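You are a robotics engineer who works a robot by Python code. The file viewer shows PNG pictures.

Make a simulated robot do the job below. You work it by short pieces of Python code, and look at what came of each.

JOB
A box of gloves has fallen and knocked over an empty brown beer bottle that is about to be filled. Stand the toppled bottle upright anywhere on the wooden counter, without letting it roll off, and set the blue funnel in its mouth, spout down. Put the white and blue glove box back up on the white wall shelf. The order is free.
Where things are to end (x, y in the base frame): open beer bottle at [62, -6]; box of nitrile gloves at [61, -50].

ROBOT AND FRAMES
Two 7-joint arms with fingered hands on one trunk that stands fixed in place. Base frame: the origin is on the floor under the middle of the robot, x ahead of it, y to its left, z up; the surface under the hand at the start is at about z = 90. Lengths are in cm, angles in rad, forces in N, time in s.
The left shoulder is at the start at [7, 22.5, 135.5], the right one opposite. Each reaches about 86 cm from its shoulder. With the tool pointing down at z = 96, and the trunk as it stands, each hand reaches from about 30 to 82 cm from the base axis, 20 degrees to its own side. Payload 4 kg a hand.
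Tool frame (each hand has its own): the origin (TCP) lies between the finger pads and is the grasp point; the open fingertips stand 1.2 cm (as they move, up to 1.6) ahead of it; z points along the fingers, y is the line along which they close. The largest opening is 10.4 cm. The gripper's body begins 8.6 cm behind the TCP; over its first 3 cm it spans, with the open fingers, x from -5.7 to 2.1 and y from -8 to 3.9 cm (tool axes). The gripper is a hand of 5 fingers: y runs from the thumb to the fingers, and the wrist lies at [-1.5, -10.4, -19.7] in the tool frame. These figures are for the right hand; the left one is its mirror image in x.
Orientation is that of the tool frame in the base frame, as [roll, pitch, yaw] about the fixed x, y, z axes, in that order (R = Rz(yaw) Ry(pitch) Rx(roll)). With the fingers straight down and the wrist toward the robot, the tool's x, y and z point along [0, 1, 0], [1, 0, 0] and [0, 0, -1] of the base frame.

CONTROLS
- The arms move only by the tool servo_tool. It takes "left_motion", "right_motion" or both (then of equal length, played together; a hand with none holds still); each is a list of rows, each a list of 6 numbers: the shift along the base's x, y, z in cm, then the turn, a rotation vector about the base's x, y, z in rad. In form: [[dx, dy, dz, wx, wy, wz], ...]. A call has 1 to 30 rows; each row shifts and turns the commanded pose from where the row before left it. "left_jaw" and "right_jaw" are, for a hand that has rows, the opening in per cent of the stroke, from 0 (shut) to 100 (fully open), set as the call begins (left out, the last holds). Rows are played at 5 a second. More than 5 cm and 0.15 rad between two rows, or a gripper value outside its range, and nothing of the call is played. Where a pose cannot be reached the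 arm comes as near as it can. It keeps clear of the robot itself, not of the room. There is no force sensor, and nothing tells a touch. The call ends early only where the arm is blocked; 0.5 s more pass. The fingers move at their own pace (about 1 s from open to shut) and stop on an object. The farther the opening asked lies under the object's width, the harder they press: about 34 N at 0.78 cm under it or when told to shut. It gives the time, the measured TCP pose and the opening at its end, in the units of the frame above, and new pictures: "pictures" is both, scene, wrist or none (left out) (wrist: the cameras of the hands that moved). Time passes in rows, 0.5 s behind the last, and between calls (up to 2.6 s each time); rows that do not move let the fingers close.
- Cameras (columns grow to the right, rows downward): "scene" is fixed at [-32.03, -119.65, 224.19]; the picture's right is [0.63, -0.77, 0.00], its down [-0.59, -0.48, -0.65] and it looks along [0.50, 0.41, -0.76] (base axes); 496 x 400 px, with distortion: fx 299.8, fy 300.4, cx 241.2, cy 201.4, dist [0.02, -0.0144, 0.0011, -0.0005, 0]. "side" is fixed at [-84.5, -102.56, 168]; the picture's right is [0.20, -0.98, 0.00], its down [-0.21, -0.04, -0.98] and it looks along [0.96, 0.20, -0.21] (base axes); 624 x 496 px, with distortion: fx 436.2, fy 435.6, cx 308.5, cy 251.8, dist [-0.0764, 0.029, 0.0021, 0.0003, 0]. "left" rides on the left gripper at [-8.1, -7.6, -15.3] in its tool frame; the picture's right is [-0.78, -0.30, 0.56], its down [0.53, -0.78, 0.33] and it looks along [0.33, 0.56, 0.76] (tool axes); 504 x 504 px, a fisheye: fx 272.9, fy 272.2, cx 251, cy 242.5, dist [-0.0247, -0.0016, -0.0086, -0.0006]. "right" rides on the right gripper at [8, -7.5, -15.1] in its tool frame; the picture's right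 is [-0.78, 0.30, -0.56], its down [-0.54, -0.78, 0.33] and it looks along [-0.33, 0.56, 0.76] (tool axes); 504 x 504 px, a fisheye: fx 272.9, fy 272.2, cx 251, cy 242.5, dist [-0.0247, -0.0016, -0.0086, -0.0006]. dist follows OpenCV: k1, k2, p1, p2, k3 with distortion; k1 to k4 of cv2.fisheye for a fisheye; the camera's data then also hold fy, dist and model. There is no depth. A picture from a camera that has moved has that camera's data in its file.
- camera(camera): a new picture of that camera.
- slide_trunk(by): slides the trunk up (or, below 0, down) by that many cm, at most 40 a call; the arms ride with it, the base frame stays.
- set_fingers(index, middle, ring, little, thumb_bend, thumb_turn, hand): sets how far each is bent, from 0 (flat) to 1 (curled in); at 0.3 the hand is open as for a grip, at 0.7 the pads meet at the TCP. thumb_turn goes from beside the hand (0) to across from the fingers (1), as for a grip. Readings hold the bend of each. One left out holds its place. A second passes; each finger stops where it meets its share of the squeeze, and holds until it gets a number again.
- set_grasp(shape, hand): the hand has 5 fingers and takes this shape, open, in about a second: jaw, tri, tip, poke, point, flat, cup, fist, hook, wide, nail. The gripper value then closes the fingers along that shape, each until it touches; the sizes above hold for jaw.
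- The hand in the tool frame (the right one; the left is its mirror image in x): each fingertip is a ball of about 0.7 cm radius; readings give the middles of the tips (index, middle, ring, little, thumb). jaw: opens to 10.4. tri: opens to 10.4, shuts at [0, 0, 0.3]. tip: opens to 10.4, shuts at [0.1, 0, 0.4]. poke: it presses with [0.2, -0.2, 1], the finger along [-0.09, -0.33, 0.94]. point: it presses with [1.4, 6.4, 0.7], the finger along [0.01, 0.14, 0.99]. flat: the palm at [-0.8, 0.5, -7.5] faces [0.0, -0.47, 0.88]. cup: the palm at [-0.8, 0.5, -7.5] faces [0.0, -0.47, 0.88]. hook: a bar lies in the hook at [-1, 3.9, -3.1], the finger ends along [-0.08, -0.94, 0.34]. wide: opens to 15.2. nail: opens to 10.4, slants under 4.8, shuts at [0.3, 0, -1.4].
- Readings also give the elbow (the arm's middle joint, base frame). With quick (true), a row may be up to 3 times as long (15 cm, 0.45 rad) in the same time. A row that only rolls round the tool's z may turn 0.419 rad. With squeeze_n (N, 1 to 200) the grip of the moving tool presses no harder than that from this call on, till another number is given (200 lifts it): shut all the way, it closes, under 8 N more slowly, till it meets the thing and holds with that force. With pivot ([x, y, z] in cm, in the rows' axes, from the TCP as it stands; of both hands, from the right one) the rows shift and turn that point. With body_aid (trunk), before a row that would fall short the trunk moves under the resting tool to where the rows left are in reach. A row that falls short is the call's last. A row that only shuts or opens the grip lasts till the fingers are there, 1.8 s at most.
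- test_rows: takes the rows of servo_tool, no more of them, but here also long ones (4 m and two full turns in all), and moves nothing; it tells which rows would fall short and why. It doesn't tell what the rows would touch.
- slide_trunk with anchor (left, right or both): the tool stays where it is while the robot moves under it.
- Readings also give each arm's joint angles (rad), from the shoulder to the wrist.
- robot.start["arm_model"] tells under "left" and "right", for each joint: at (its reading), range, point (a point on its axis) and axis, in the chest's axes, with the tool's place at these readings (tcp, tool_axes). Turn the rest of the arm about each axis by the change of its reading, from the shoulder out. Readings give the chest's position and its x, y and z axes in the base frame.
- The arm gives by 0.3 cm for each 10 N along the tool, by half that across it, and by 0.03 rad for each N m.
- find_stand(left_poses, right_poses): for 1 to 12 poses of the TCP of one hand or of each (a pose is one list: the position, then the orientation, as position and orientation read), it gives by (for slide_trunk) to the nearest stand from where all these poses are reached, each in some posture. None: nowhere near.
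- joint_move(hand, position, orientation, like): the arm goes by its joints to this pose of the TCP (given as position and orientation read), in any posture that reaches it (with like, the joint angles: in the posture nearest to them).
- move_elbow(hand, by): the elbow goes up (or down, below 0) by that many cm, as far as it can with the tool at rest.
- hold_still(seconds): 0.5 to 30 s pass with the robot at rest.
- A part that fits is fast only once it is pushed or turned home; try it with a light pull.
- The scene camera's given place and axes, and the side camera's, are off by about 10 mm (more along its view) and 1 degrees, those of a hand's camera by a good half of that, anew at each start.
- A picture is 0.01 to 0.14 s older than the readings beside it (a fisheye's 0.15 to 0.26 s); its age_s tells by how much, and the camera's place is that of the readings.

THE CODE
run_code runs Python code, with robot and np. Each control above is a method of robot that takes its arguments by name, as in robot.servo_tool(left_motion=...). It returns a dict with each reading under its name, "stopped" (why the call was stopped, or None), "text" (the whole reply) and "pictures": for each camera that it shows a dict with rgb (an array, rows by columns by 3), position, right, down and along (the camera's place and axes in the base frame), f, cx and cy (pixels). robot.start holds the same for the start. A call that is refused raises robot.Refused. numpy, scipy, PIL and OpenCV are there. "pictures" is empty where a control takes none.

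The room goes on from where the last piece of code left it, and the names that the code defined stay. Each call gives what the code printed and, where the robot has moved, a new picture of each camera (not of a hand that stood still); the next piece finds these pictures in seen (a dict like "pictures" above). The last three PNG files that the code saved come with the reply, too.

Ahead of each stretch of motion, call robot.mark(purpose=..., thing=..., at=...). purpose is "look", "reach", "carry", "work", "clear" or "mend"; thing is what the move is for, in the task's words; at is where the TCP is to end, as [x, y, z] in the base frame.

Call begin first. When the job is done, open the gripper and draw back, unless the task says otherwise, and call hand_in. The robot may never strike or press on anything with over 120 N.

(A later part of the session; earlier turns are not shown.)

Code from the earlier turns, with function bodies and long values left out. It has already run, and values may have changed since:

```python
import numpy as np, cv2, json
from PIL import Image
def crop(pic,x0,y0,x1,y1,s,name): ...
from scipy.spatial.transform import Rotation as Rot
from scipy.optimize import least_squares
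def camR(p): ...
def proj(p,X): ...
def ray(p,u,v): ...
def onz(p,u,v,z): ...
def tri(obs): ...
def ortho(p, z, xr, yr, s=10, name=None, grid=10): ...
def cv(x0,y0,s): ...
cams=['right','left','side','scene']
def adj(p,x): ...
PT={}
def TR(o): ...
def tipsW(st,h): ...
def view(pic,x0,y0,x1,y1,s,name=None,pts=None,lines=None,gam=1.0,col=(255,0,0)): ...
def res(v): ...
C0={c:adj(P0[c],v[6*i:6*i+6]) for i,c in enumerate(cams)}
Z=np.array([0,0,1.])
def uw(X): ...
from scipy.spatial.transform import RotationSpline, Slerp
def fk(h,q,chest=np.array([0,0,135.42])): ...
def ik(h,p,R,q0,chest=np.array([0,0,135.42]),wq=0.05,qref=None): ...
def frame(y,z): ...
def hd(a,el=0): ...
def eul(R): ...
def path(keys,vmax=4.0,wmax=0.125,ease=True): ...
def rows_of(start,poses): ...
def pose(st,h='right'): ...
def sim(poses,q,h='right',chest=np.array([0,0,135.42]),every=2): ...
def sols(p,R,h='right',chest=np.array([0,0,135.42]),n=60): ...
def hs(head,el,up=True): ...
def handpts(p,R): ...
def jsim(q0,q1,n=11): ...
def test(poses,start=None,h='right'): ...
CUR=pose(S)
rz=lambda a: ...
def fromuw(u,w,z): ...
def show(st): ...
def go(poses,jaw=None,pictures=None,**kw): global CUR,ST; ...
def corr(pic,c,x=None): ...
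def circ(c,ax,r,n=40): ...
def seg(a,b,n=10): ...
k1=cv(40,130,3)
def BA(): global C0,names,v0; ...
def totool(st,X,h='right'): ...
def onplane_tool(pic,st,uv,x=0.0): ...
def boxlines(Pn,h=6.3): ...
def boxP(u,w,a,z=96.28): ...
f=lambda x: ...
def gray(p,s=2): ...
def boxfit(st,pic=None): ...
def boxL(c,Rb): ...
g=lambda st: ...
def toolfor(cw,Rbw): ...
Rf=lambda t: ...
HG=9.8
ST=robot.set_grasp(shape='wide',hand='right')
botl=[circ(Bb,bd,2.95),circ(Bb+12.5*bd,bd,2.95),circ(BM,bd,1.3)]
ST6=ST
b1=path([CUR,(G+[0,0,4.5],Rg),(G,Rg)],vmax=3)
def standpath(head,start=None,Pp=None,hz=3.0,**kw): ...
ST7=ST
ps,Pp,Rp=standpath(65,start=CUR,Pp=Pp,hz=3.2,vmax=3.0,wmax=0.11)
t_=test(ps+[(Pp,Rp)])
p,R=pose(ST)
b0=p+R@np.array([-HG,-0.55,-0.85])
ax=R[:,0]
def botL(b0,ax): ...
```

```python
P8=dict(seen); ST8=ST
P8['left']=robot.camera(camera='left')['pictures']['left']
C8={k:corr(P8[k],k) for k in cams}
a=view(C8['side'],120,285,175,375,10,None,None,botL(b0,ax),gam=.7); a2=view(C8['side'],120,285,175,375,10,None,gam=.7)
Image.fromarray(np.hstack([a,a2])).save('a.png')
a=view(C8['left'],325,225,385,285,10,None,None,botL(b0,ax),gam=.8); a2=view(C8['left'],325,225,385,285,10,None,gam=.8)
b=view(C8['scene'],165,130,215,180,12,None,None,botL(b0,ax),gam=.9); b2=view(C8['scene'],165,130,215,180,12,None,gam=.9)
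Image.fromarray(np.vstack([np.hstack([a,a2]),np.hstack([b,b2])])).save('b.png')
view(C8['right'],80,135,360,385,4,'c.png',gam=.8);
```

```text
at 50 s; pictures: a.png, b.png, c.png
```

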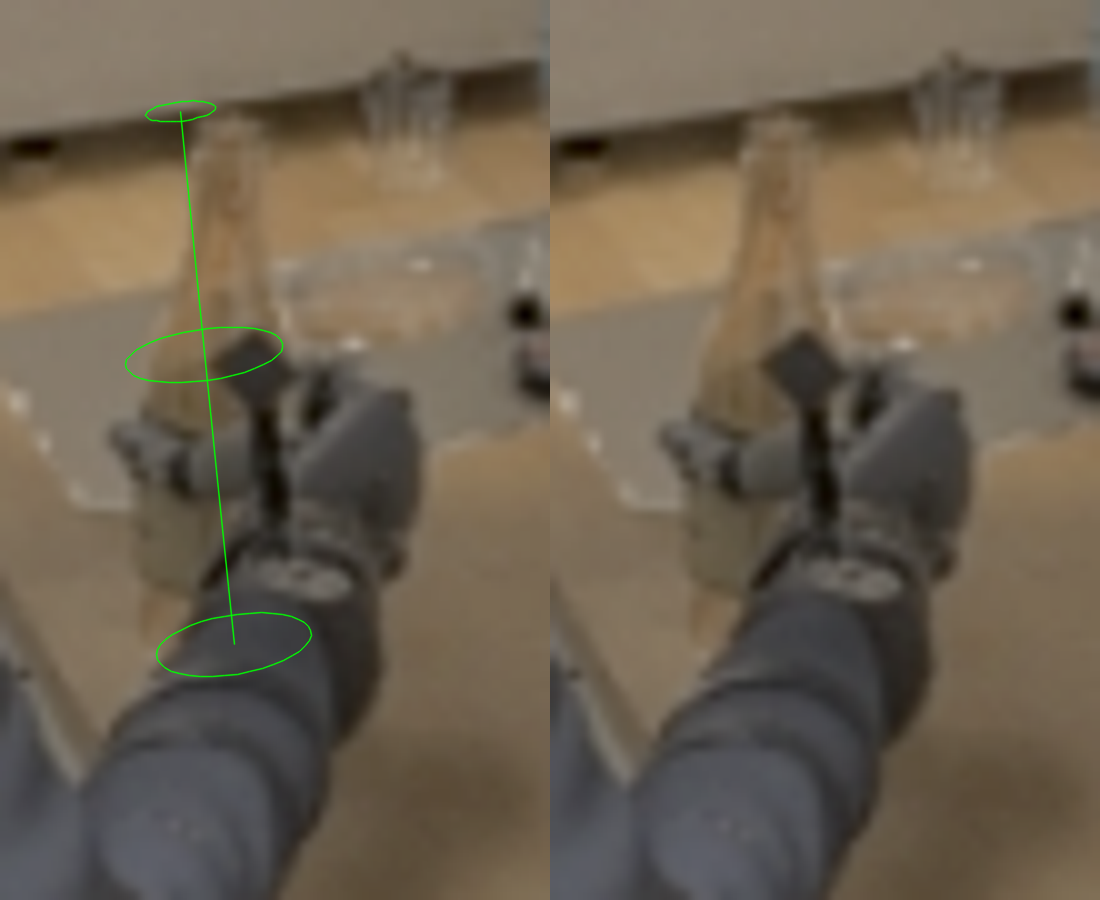

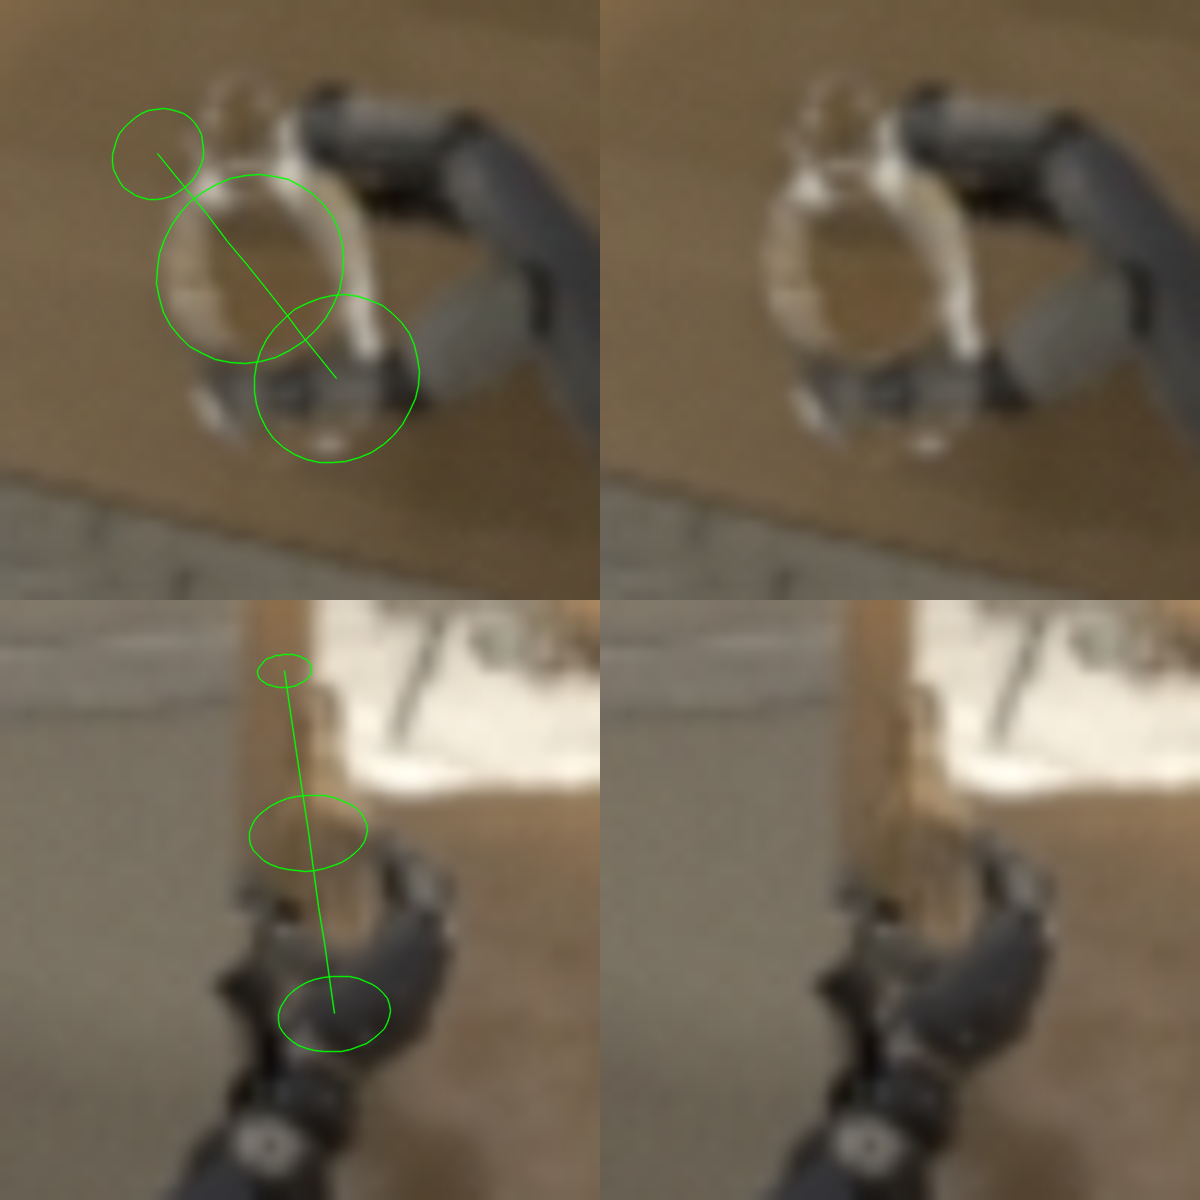

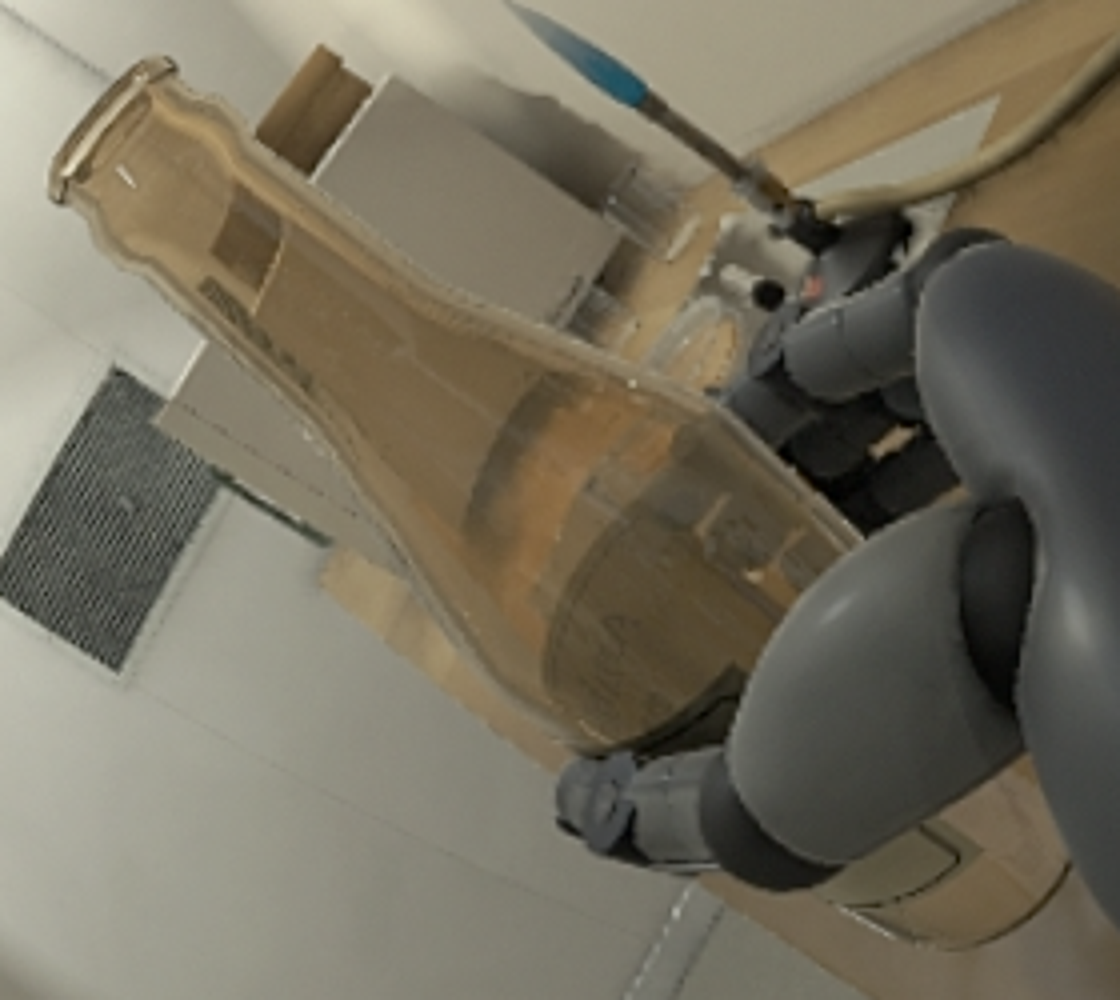

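```python
def linedist(pic,uv,b,a):
    o,d=ray(pic,*uv); n=np.cross(d,a); return abs((o-b)@n)/np.linalg.norm(n)
def rimdist(pic,uv,b,a):
    o,d=ray(pic,*uv); t=((b-o)@a)/(d@a); return np.linalg.norm(o+t*d-b)
k7=cv(20,100,3); c7=corr(ST7['pictures']['right'],'right'); c6=corr(ST6['pictures']['right'],'right')
k8=cv(80,135,4); ks8=cv(120,285,10); kl8=cv(325,225,10); kc8=cv(165,130,12)
def unit(a): return a/np.linalg.norm(a)
def f(x):
    rr,L=x[0],x[1]; bl=np.array([x[2],x[3],90+rr]); al=hd(x[4]); b=x[5:8]; a=unit(np.array([x[8],x[9],1]))
    o=[]
    for uv in [(720,418),(780,458),(835,495),(575,637),(610,656),(820,757),(880,785)]: o.append((linedist(c7,k7(*uv),bl,al)-rr)/0.05)
    for uv in [(530,481),(620,534),(720,596),(430,620),(520,672)]: o.append((linedist(c6,k7(*uv),bl,al)-rr)/0.07)
    for uv in [(930,797),(965,786),(990,766)]: o.append((rimdist(c7,k7(*uv),bl,al)-rr+0.1)/0.08)
    o+=list((proj(c7,bl+L*al)-k7(231,251))/0.7)+list((proj(c6,bl+L*al)-k7(205,370))/0.7)+list((proj(C0['r1'],bl+L*al)-k1(701,74))/1.)
    o+=list((bl-PT['bbase'])[:2]/0.15)
    for uv in [(740,430),(800,483),(860,538),(870,921),(905,938)]: o.append((linedist(C8['right'],k8(*uv),b,a)-rr)/0.05)
    for uv in [(960,947),(1020,921),(1066,871)]: o.append((rimdist(C8['right'],k8(*uv),b,a)-rr+0.1)/0.08)
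    for uv in [(133,540),(141,620)]: o.append((linedist(C8['side'],ks8(*uv),b,a)-rr)/0.2)
    o+=list((proj(C8['right'],b+L*a)-k8(108,123))/0.7)+list((proj(C8['side'],b+L*a)-ks8(230,122))/0.5)+list((proj(C8['left'],b+L*a)-kl8(243,115))/0.7)+list((proj(C8['scene'],b+L*a)-kc8(318,95))/0.7)
    return np.array(o)
s=least_squares(f,[2.98,22.5,60.7,-21.9,45,*b0,0,0],loss='soft_l1'); print(s.x); print(s.fun)
rr,BL=s.x[:2]; b8=s.x[5:8]; a8=unit(np.array([*s.x[8:10],1])); p,R=pose(ST8)
print('tilt',np.degrees(np.arccos(a8[2])),'base tool',(b8-p)@R,'axis tool',a8@R)
def botL(b0,ax): return [circ(b0,ax,rr),circ(b0+12.3*ax,ax,rr),circ(b0+BL*ax,ax,1.3),seg(b0,b0+BL*ax)]
view(C8['right'],80,135,360,385,4,'c.png',None,botL(b8,a8),gam=.8);
```

```text
[  3.02  22.34  60.71 -21.79  44.75  62.74  -4.5   92.63  -0.04  -0.17]
[-0.83 -0.02  0.71  0.71  0.83 -0.17  0.53  0.23  1.37  0.31 -0.48  0.84  0.22 -0.24 -0.82 -0.05 -0.07 -0.51  0.97  1.61 -0.27  0.21  1.03 -1.48
 -0.52  0.06  0.01 -0.9   0.47 -0.    0.12  0.4  -1.58 -0.2   0.37  0.16  0.07 -0.85  0.31 -0.35  0.19]
tilt 10.167409415696863 base tool [-9.53 -0.52  0.73] axis tool [ 0.98  0.03 -0.17]
at 50 s; pictures: c.png
```

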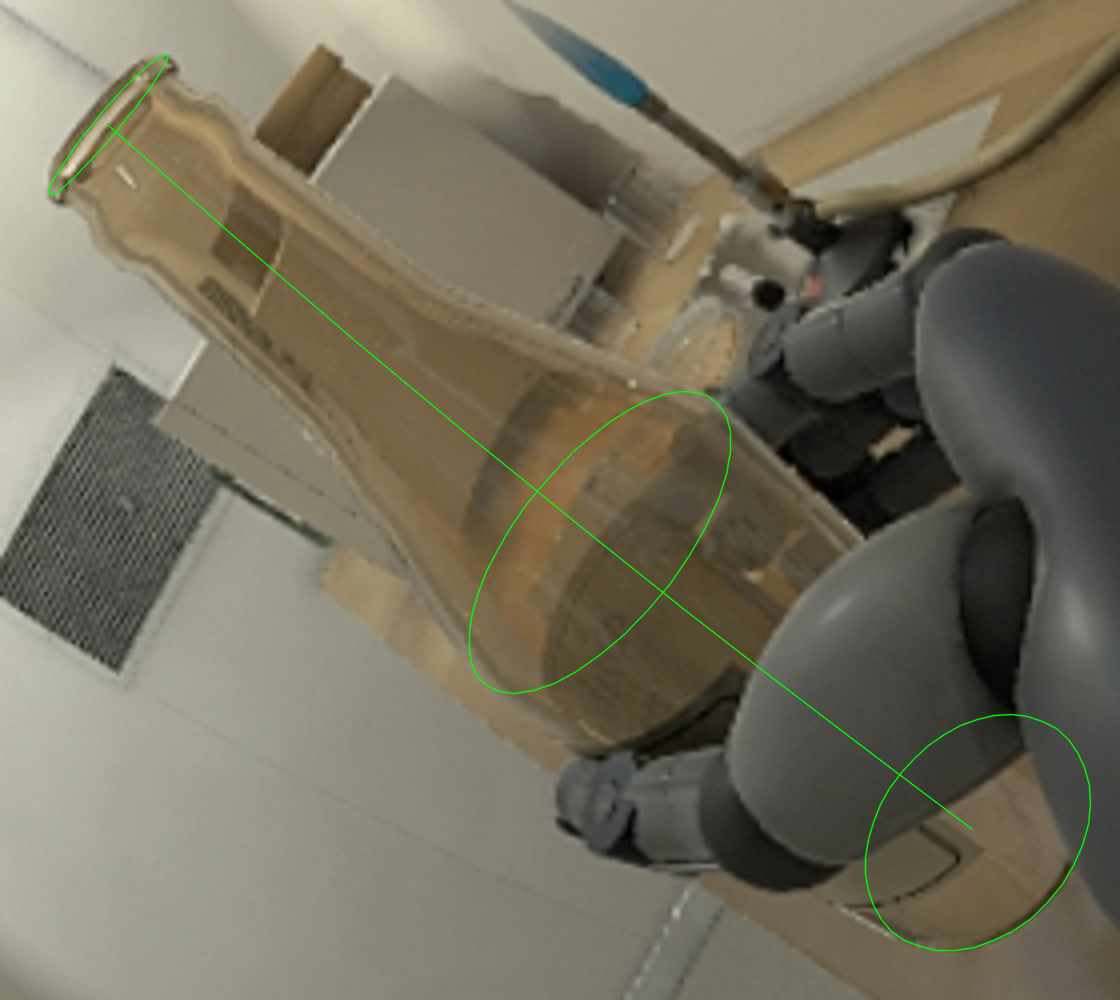

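```python
b_t=(b8-p)@R; a_t=a8@R
Rfix=Rot.from_rotvec(unit(np.cross(a8,Z))*np.arccos(a8[2])).as_matrix(); Rq=Rfix@R
Pq=np.array([62,-6,89.95])-Rq@b_t; print(Pq)
ps=path([CUR,(Pq+[0,0,1.3],Rq)],vmax=1.5,wmax=0.06)+[(Pq+[0,0,0.6],Rq),(Pq+[0,0,0.2],Rq),(Pq,Rq)]
t_=test(ps); print(len(ps),t_); assert 'every' in t_
robot.mark(purpose='carry',thing='open beer bottle',at=Pq.tolist())
go(ps,pictures='wrist'); show(ST)
p,R=pose(ST); b9=p+R@b_t; a9=R@a_t; print(b9,a9)
view(corr(ST['pictures']['right'],'right'),80,135,360,385,4,'c.png',None,botL(b9,a9),gam=.8);
```

```text
[62.58 -5.26 99.47]
8 every row is in reach
err [-0.1   0.01  0.1 ] [ 0.26 -0.13 -0.12] gap 4.2 stopped None
t 52.4 stopped None
  position [62.48, -5.25, 99.57]
  orientation [2.947, -1.4, 1.321]
  finger_gap 4.2
  bend [0.57, 0.56, 0.54, 0.56, 0.53, 1.0]
  fingertips [[0.56, 2.4, 0.4], [-1.14, 2.6, 0.34], [-2.85, 2.74, 0.03], [-4.24, 2.64, -1.16], [-0.01, -3.78, 0.25]]
  joint angles [0.29, 0.358, -0.63, 1.424, -0.81, -0.049, 2.716]
  elbow [17.58, -32.92, 106.24]
  chest [-0.08, 0.05, 135.56]
[61.92 -5.95 90.04] [-0. -0.  1.]
at 52 s; pictures: scene, right, side, c.png
```

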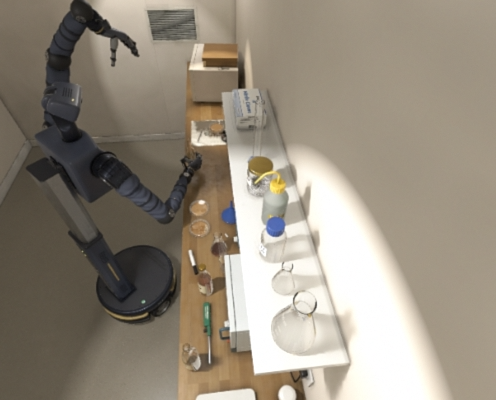

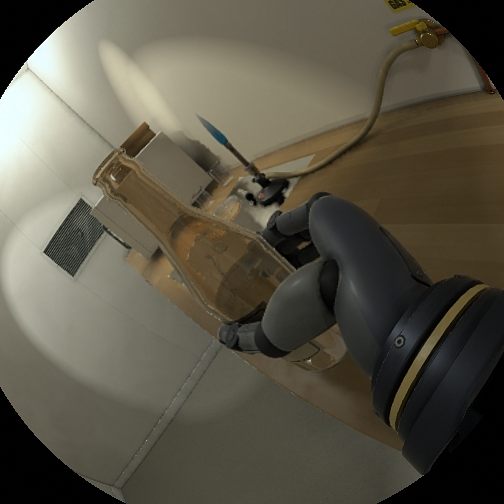

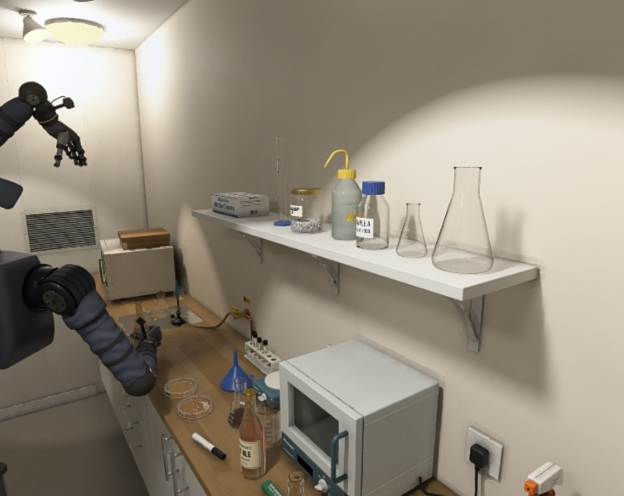

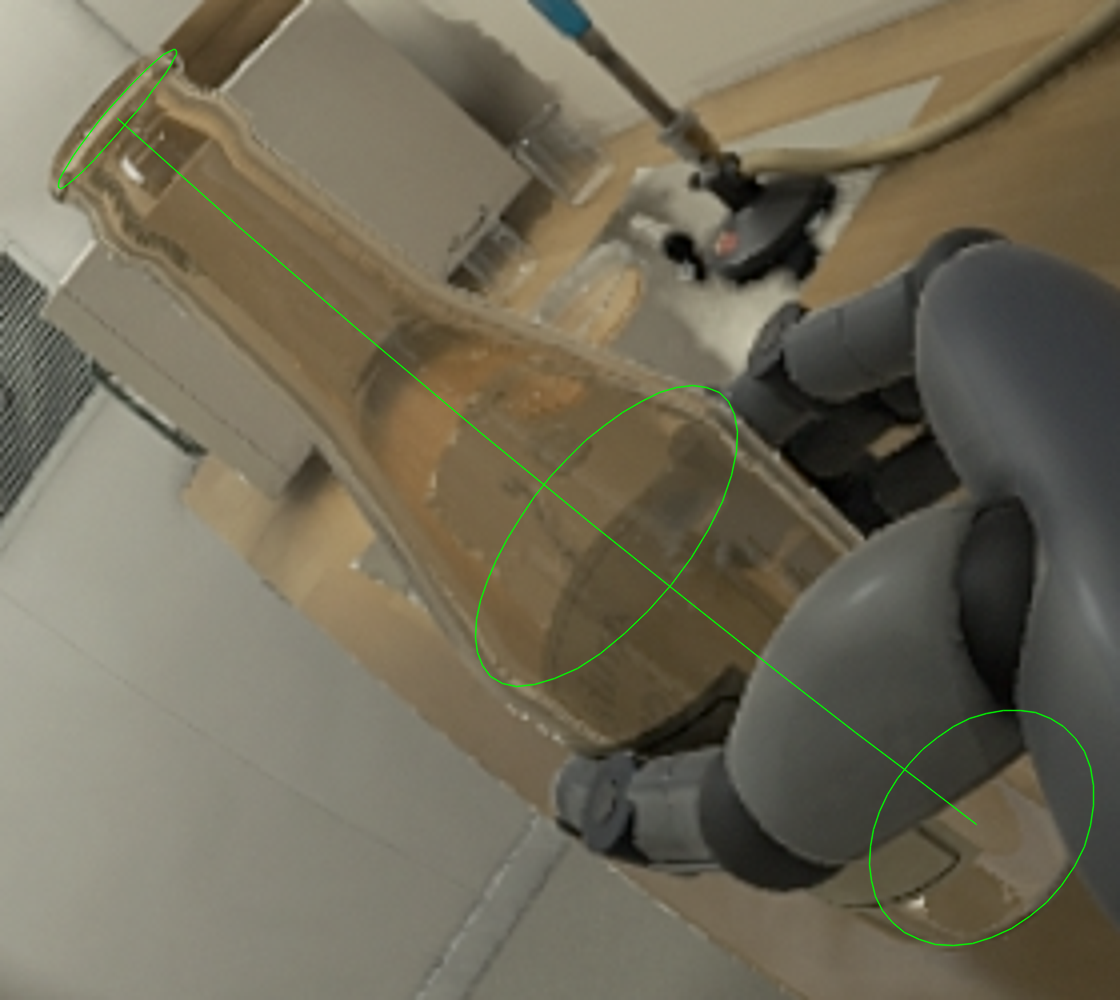

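```python
FC=np.array([47.69,-50.85,90.0])
def funL(c,ax=Z,R0=5.6,hj=7.1,rj=0.75,H=12.6,rt=0.55): return [circ(c+0.2*ax,ax,R0),circ(c+hj*ax,ax,rj),circ(c+H*ax,ax,rt),seg(c,c+H*ax)]
def bluemask(p):
    a=np.asarray(p['rgb']).astype(float); return (a[...,2]-a[...,0])/(a.sum(-1)+30)
ims=[]
for pic,box,s_ in [(C0['side'],(215,343,265,398),10),(C0['r1'],(175,425,285,504),6),(C0['right'],(140,280,195,335),10),(corr(P8['side'],'side'),(215,343,265,398),10)]:
    im=view(pic,*box,s_,None,None,funL(FC),gam=.7); cnv=np.zeros((560,660,3),np.uint8); cnv[:im.shape[0],:im.shape[1]]=im[:560,:660]; ims.append(cnv)
Image.fromarray(np.vstack([np.hstack(ims[:2]),np.hstack(ims[2:])])).save('a.png')
ortho(C0['right'],96,(15,65),(-85,-35),16,'b.png',5)
def fpose(head,al,up,pin): R=hs(head,-al if up else al,up); return pin-R@np.array([0.1,0,0.3]),R
for hf,hp,al in ((-25,-15,20),(-25,0,20),(-15,-15,20),(-35,-25,20),(-25,-15,30)):
    Pf,Rf_=fpose(hf,al,True,FC+[0,0,8.2]); Pm,Rm=fpose(hp,al,False,np.array([62,-6,113.8]))
    back=CUR[0]-7*hd(65)+[0,0,0.5]; pref=Pf-8*Rf_[:,2]
    s1=Slerp([0,1],Rot.from_matrix([CUR[1],Rf_]))
    k1_=[CUR,(back,CUR[1]),(np.array([47,-29,103.]),s1(0.5).as_matrix()),(pref,Rf_),(Pf,Rf_)]
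    roll=lambda t:rz(hf+(hp-hf)*t)@Rot.from_rotvec([-np.pi*t,0,0]).as_matrix()@hs(0,-al)
    k2_=[(Pf,Rf_),(Pf+[0,0,5],Rf_),(np.array([48,-42,110.]),roll(0.25)),(np.array([51,-32,115.]),roll(0.55)),(np.array([56,-20,119.]),roll(0.85)),(Pm+[0,0,6],roll(1)),(Pm,Rm),(Pm-8*hd(hp),Rm)]
    ps=path(k1_,vmax=8,wmax=.3,ease=False)+path(k2_,vmax=8,wmax=.3,ease=False)
    print(hf,hp,al,len(ps),np.abs(roll(1)-Rm).max().round(3),test(ps)[:200])
```

```text
-25 -15 20 22 0.0 every row is in reach
-25 0 20 22 0.0 every row is in reach
-15 -15 20 22 0.0 every row is in reach
-35 -25 20 22 0.0 every row is in reach
-25 -15 30 22 0.0 every row is in reach
at 52 s; pictures: scene, side, a.png, b.png
```

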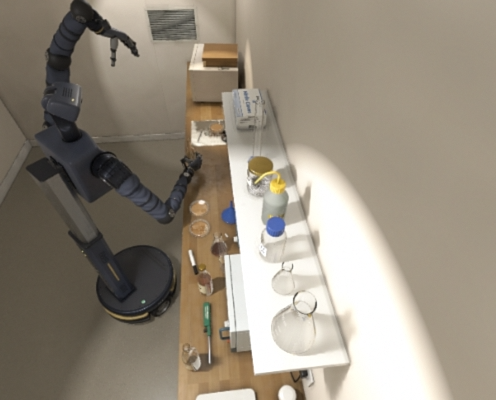

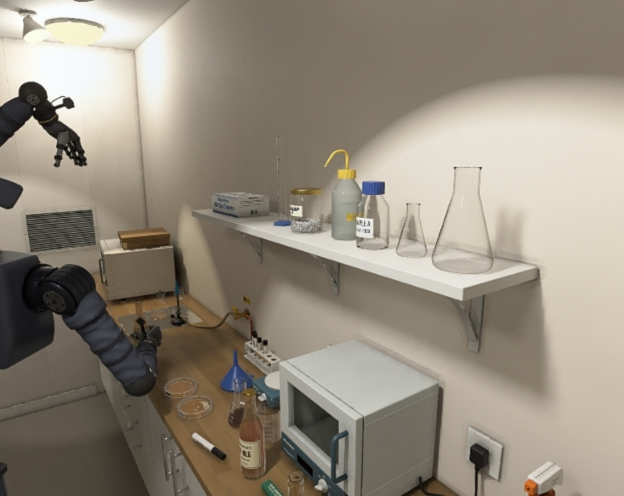

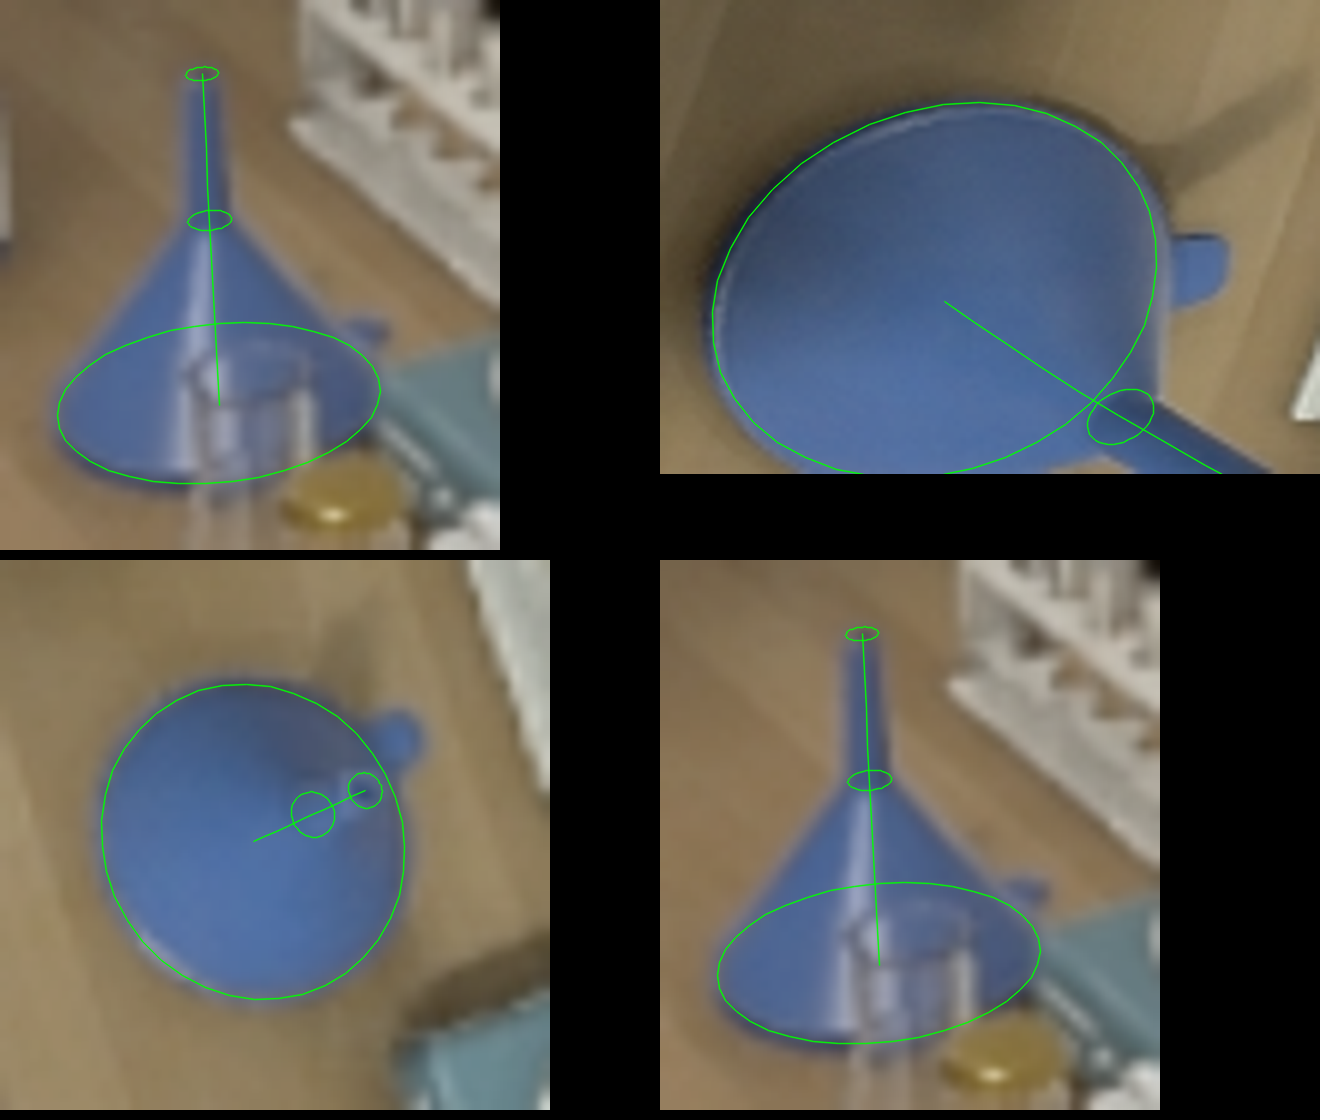

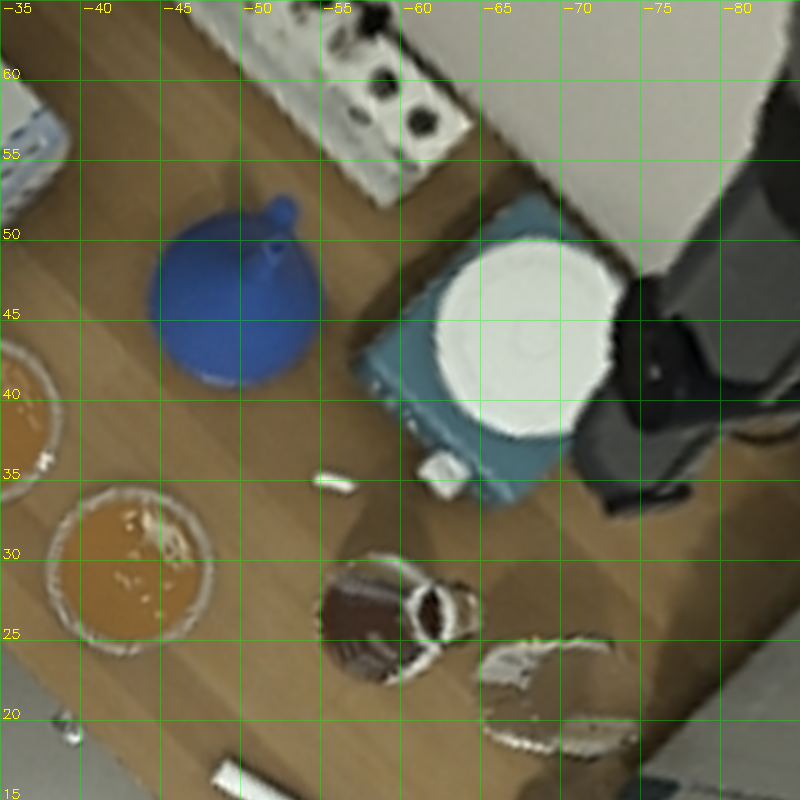

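```python
go([(CUR[0]+[0,0,-0.25],CUR[1])]); print(ST['right_position'],ST['right_fingertips'])
robot.mark(purpose='clear',thing='open beer bottle',at=(CUR[0]-7*hd(65)).tolist())
go([CUR],jaw=70,pictures='wrist'); show(ST); ST9=ST
view(corr(ST['pictures']['right'],'right'),60,115,380,405,3,'c.png',None,botL(np.array([62,-6,90.]),Z),gam=.8);
```

```text
err [-0.07  0.26  0.31] [-0.03 -0.11  0.06] gap 4.2 stopped None
[62.51, -5.0, 99.53] [[0.56, 2.4, 0.4], [-1.14, 2.6, 0.34], [-2.76, 2.89, -0.01], [-4.24, 2.64, -1.16], [0.12, -3.68, 0.36]]
err [ 0.02 -0.04  0.01] [-0.03  0.12 -0.02] gap 10.7 stopped None
t 55.3 stopped None
  position [62.6, -5.3, 99.23]
  orientation [2.964, -1.394, 1.306]
  finger_gap 10.7
  bend [0.3, 0.29, 0.29, 0.29, 0.35, 0.97]
  fingertips [[0.58, 6.05, 0.22], [-1.13, 6.02, 0.29], [-2.71, 5.97, -0.01], [-4.29, 5.76, -2.07], [0.03, -6.04, 0.1]]
  joint angles [0.29, 0.356, -0.63, 1.412, -0.812, -0.042, 2.712]
  elbow [17.38, -33.04, 105.93]
  chest [-0.01, 0.09, 135.48]
at 55 s; pictures: scene, right, side, c.png
```

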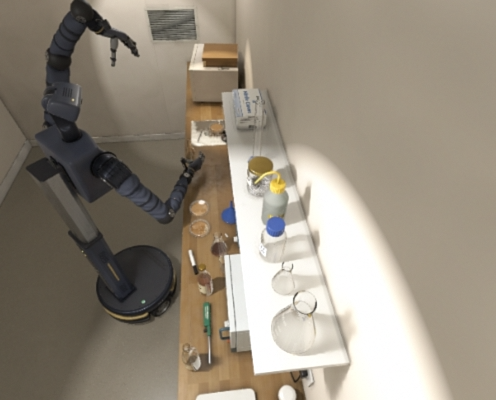

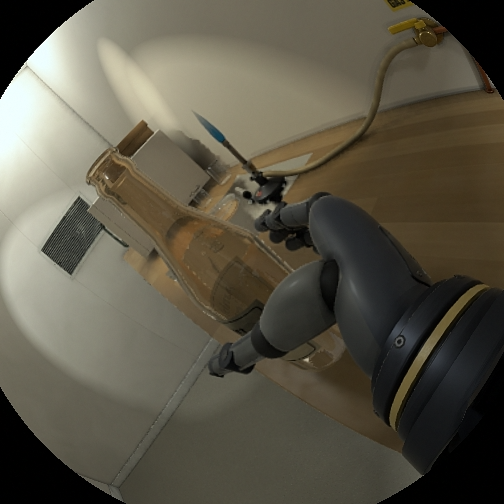

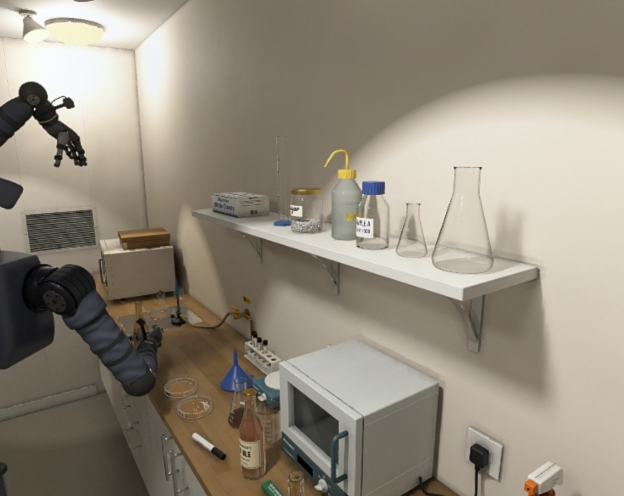

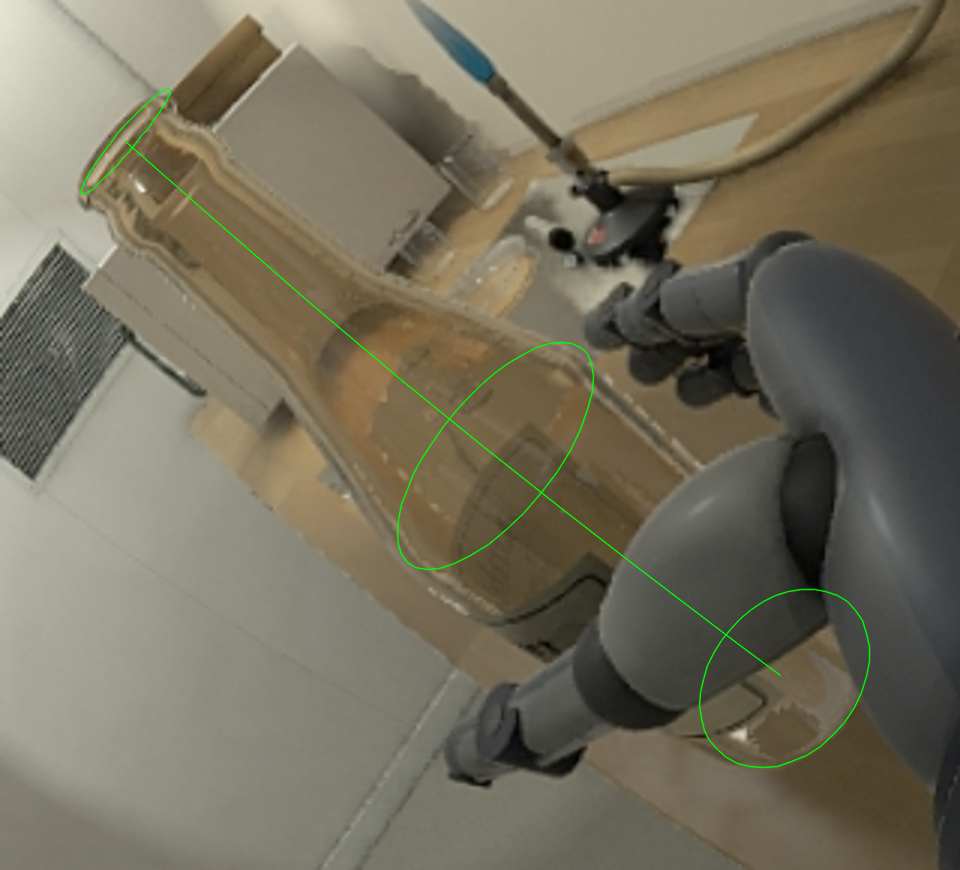

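```python
hf,al=-35,20
Pf,Rf_=fpose(hf,al,True,FC+[0,0,8.2])
back=CUR[0]-7.5*hd(65)+[0,0,1.0]; pref=Pf-9*Rf_[:,2]
s1=Slerp([0,1],Rot.from_matrix([CUR[1],Rf_]))
k1_=[CUR,(back,s1(0.03).as_matrix()),(np.array([48.5,-28,103.5]),s1(0.45).as_matrix()),(pref,Rf_)]
ps=path(k1_,vmax=3.8,wmax=0.13); t_=test(ps); print(len(ps),t_)
HP=np.array([[0.6,6.1,0.3],[-1.1,6.1,0.3],[-2.8,6,0],[-4.3,5.8,-2],[0,-6,0.1],[0,-5.4,-2.3],[0,-4,-5],[0.8,6.5,-2.5],[-4.8,6.2,-4],[-5,3,-8],[-5,-3,-11],[1.3,3,-7]])
def clear(a,b):
    X=a+HP@b.T
    db=np.hypot(X[:,0]-62,X[:,1]+6)-3-0.9
    rf=np.clip(0.8+(97.1-X[:,2])*0.7,0.7,5.8); df=np.hypot(np.hypot(X[:,0]-FC[0],X[:,1]-FC[1])-rf,np.maximum(0,X[:,2]-102.6))-0.9
    return 'bottle %.1f funnel %.1f minz %.1f'%(db.min(),df.min(),X[:,2].min()-0.9)
for a,b in ps: print(a,clear(a,b))
ok='every' in t_
```

```text
17 every row is in reach
[61.87 -6.92 99.45] bottle 1.9 funnel 33.0 minz 94.7
[ 60.37 -10.21  99.92] bottle 3.2 funnel 30.0 minz 95.2
[ 58.68 -13.32 100.46] bottle 5.5 funnel 27.5 minz 95.7
[ 56.81 -16.21 101.12] bottle 7.8 funnel 25.0 minz 96.3
[ 54.8  -18.98 101.86] bottle 10.4 funnel 22.1 minz 97.0
[ 52.78 -21.67 102.56] bottle 12.9 funnel 19.8 minz 97.8
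[ 50.86 -24.27 103.13] bottle 15.3 funnel 17.3 minz 98.3
[ 49.18 -26.81 103.46] bottle 17.6 funnel 14.8 minz 98.7
[ 47.8  -29.31 103.5 ] bottle 19.7 funnel 13.0 minz 98.8
[ 46.51 -31.76 103.46] bottle 21.8 funnel 11.1 minz 98.8
[ 45.28 -34.17 103.37] bottle 23.9 funnel 9.2 minz 98.7
[ 44.12 -36.53 103.21] bottle 26.1 funnel 7.4 minz 98.6
[ 43.07 -38.83 102.95] bottle 28.3 funnel 6.5 minz 98.4
[ 42.12 -41.08 102.58] bottle 30.5 funnel 6.5 minz 98.1
[ 41.3  -43.27 102.08] bottle 32.7 funnel 7.3 minz 97.7
[ 40.75 -44.98 101.58] bottle 34.5 funnel 8.2 minz 97.3
[ 40.5  -45.82 101.29] bottle 35.4 funnel 8.7 minz 97.0
at 55 s; pictures: scene, side
```

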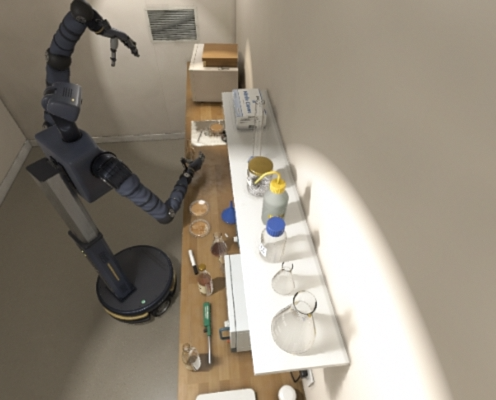

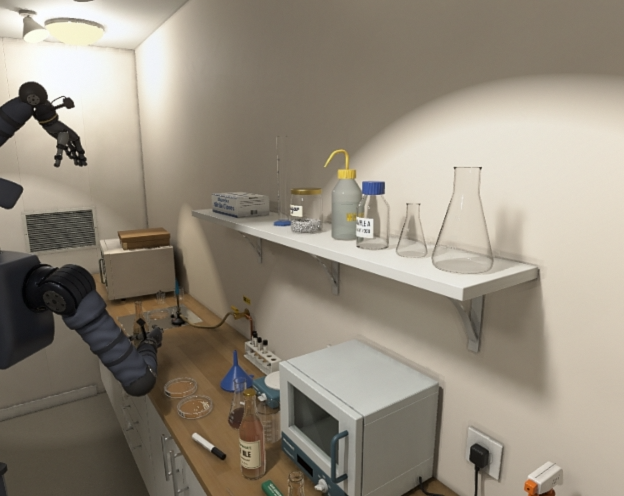

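```python
robot.mark(purpose='reach',thing='blue funnel',at=Pf.tolist())
go(ps)
ST=robot.set_grasp(shape='tip',hand='right'); show(ST)
pr=robot.camera(camera='right')['pictures']['right']; ST10=ST; P10={'right':pr}
view(corr(pr,'right'),100,120,420,440,3,'a.png',tipsW(ST,'right'),funL(FC,R0=5.75),gam=.7);
```

```text
err [ 0.05  0.01 -0.16] [ 0.31 -0.03 -0.19] gap 10.7 stopped None
t 60.1 stopped None
  position [40.38, -45.77, 101.13]
  orientation [-3.133, -1.218, -0.62]
  finger_gap 9.88
  bend [0.3, 0.9, 0.93, 0.93, 0.34, 0.97]
  fingertips [[0.05, 5.85, 0.27], [-0.93, -0.33, -4.35], [-2.6, -0.72, -5.13], [-3.73, -0.8, -5.64], [-0.02, -5.96, 0.11]]
  joint angles [-0.279, 0.211, -0.024, 2.012, -1.068, -1.45, 2.735]
  elbow [-0.24, -29.55, 104.01]
  chest [-0.02, 0.1, 135.45]
at 60 s; pictures: scene, right, side, a.png
```

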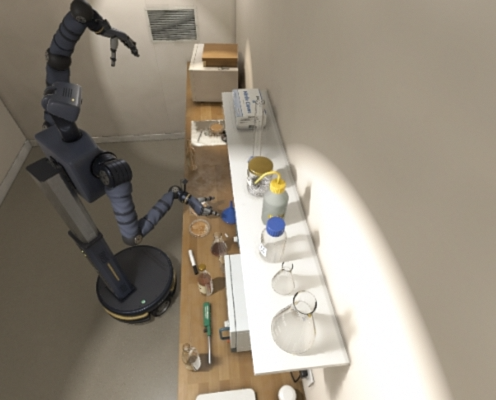

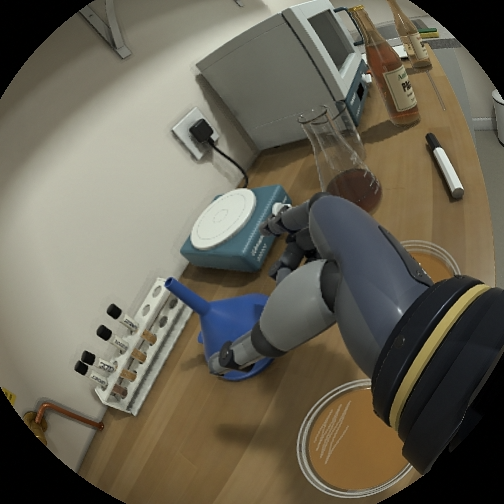

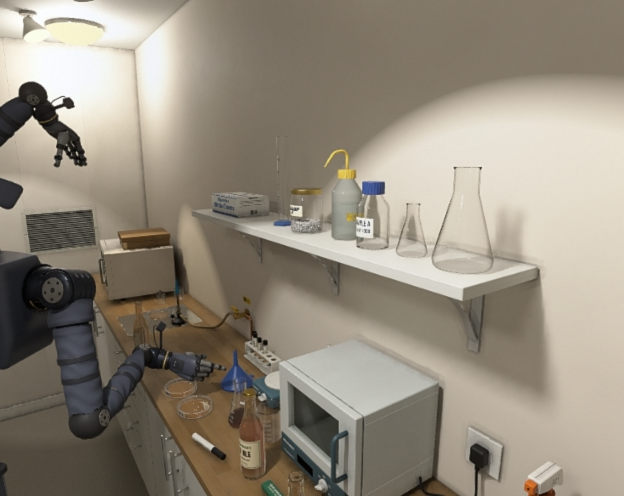

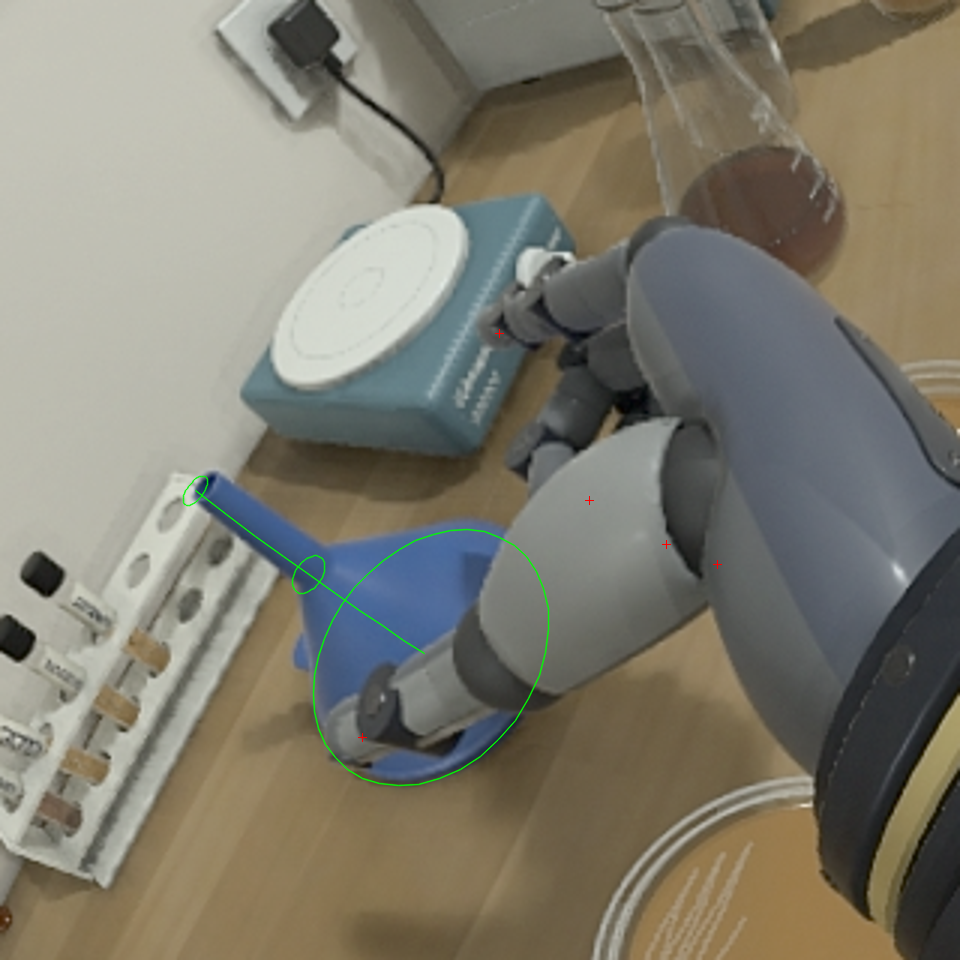

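```python
ims=[view(P10['right'],150,260,250,360,8,None,gam=.7), view(P10['right'],60,270,180,410,6,None,gam=.8)[:800]]
Image.fromarray(np.hstack([ims[0],ims[1]])).save('a.png')
a=view(P10['right'],195,195,315,395,5,None,gam=.55); b=view(P10['right'],335,0,480,200,5,None,gam=.8)
Image.fromarray(np.hstack([a,b])).save('b.png')
LP=robot.camera(camera='left')['pictures']['left']; P10['left']=LP; P10['side']=seen['side']; P10['scene']=seen['scene']
a=view(corr(LP,'left'),320,215,380,285,10,None,None,botL(np.array([62,-6,90.]),Z),gam=.8); b=view(corr(seen['side'],'side'),115,295,165,365,10,None,None,botL(np.array([62,-6,90.]),Z),gam=.7)
Image.fromarray(np.hstack([a,b])).save('c.png')
```

```text
at 60 s; pictures: a.png, b.png, c.png
```

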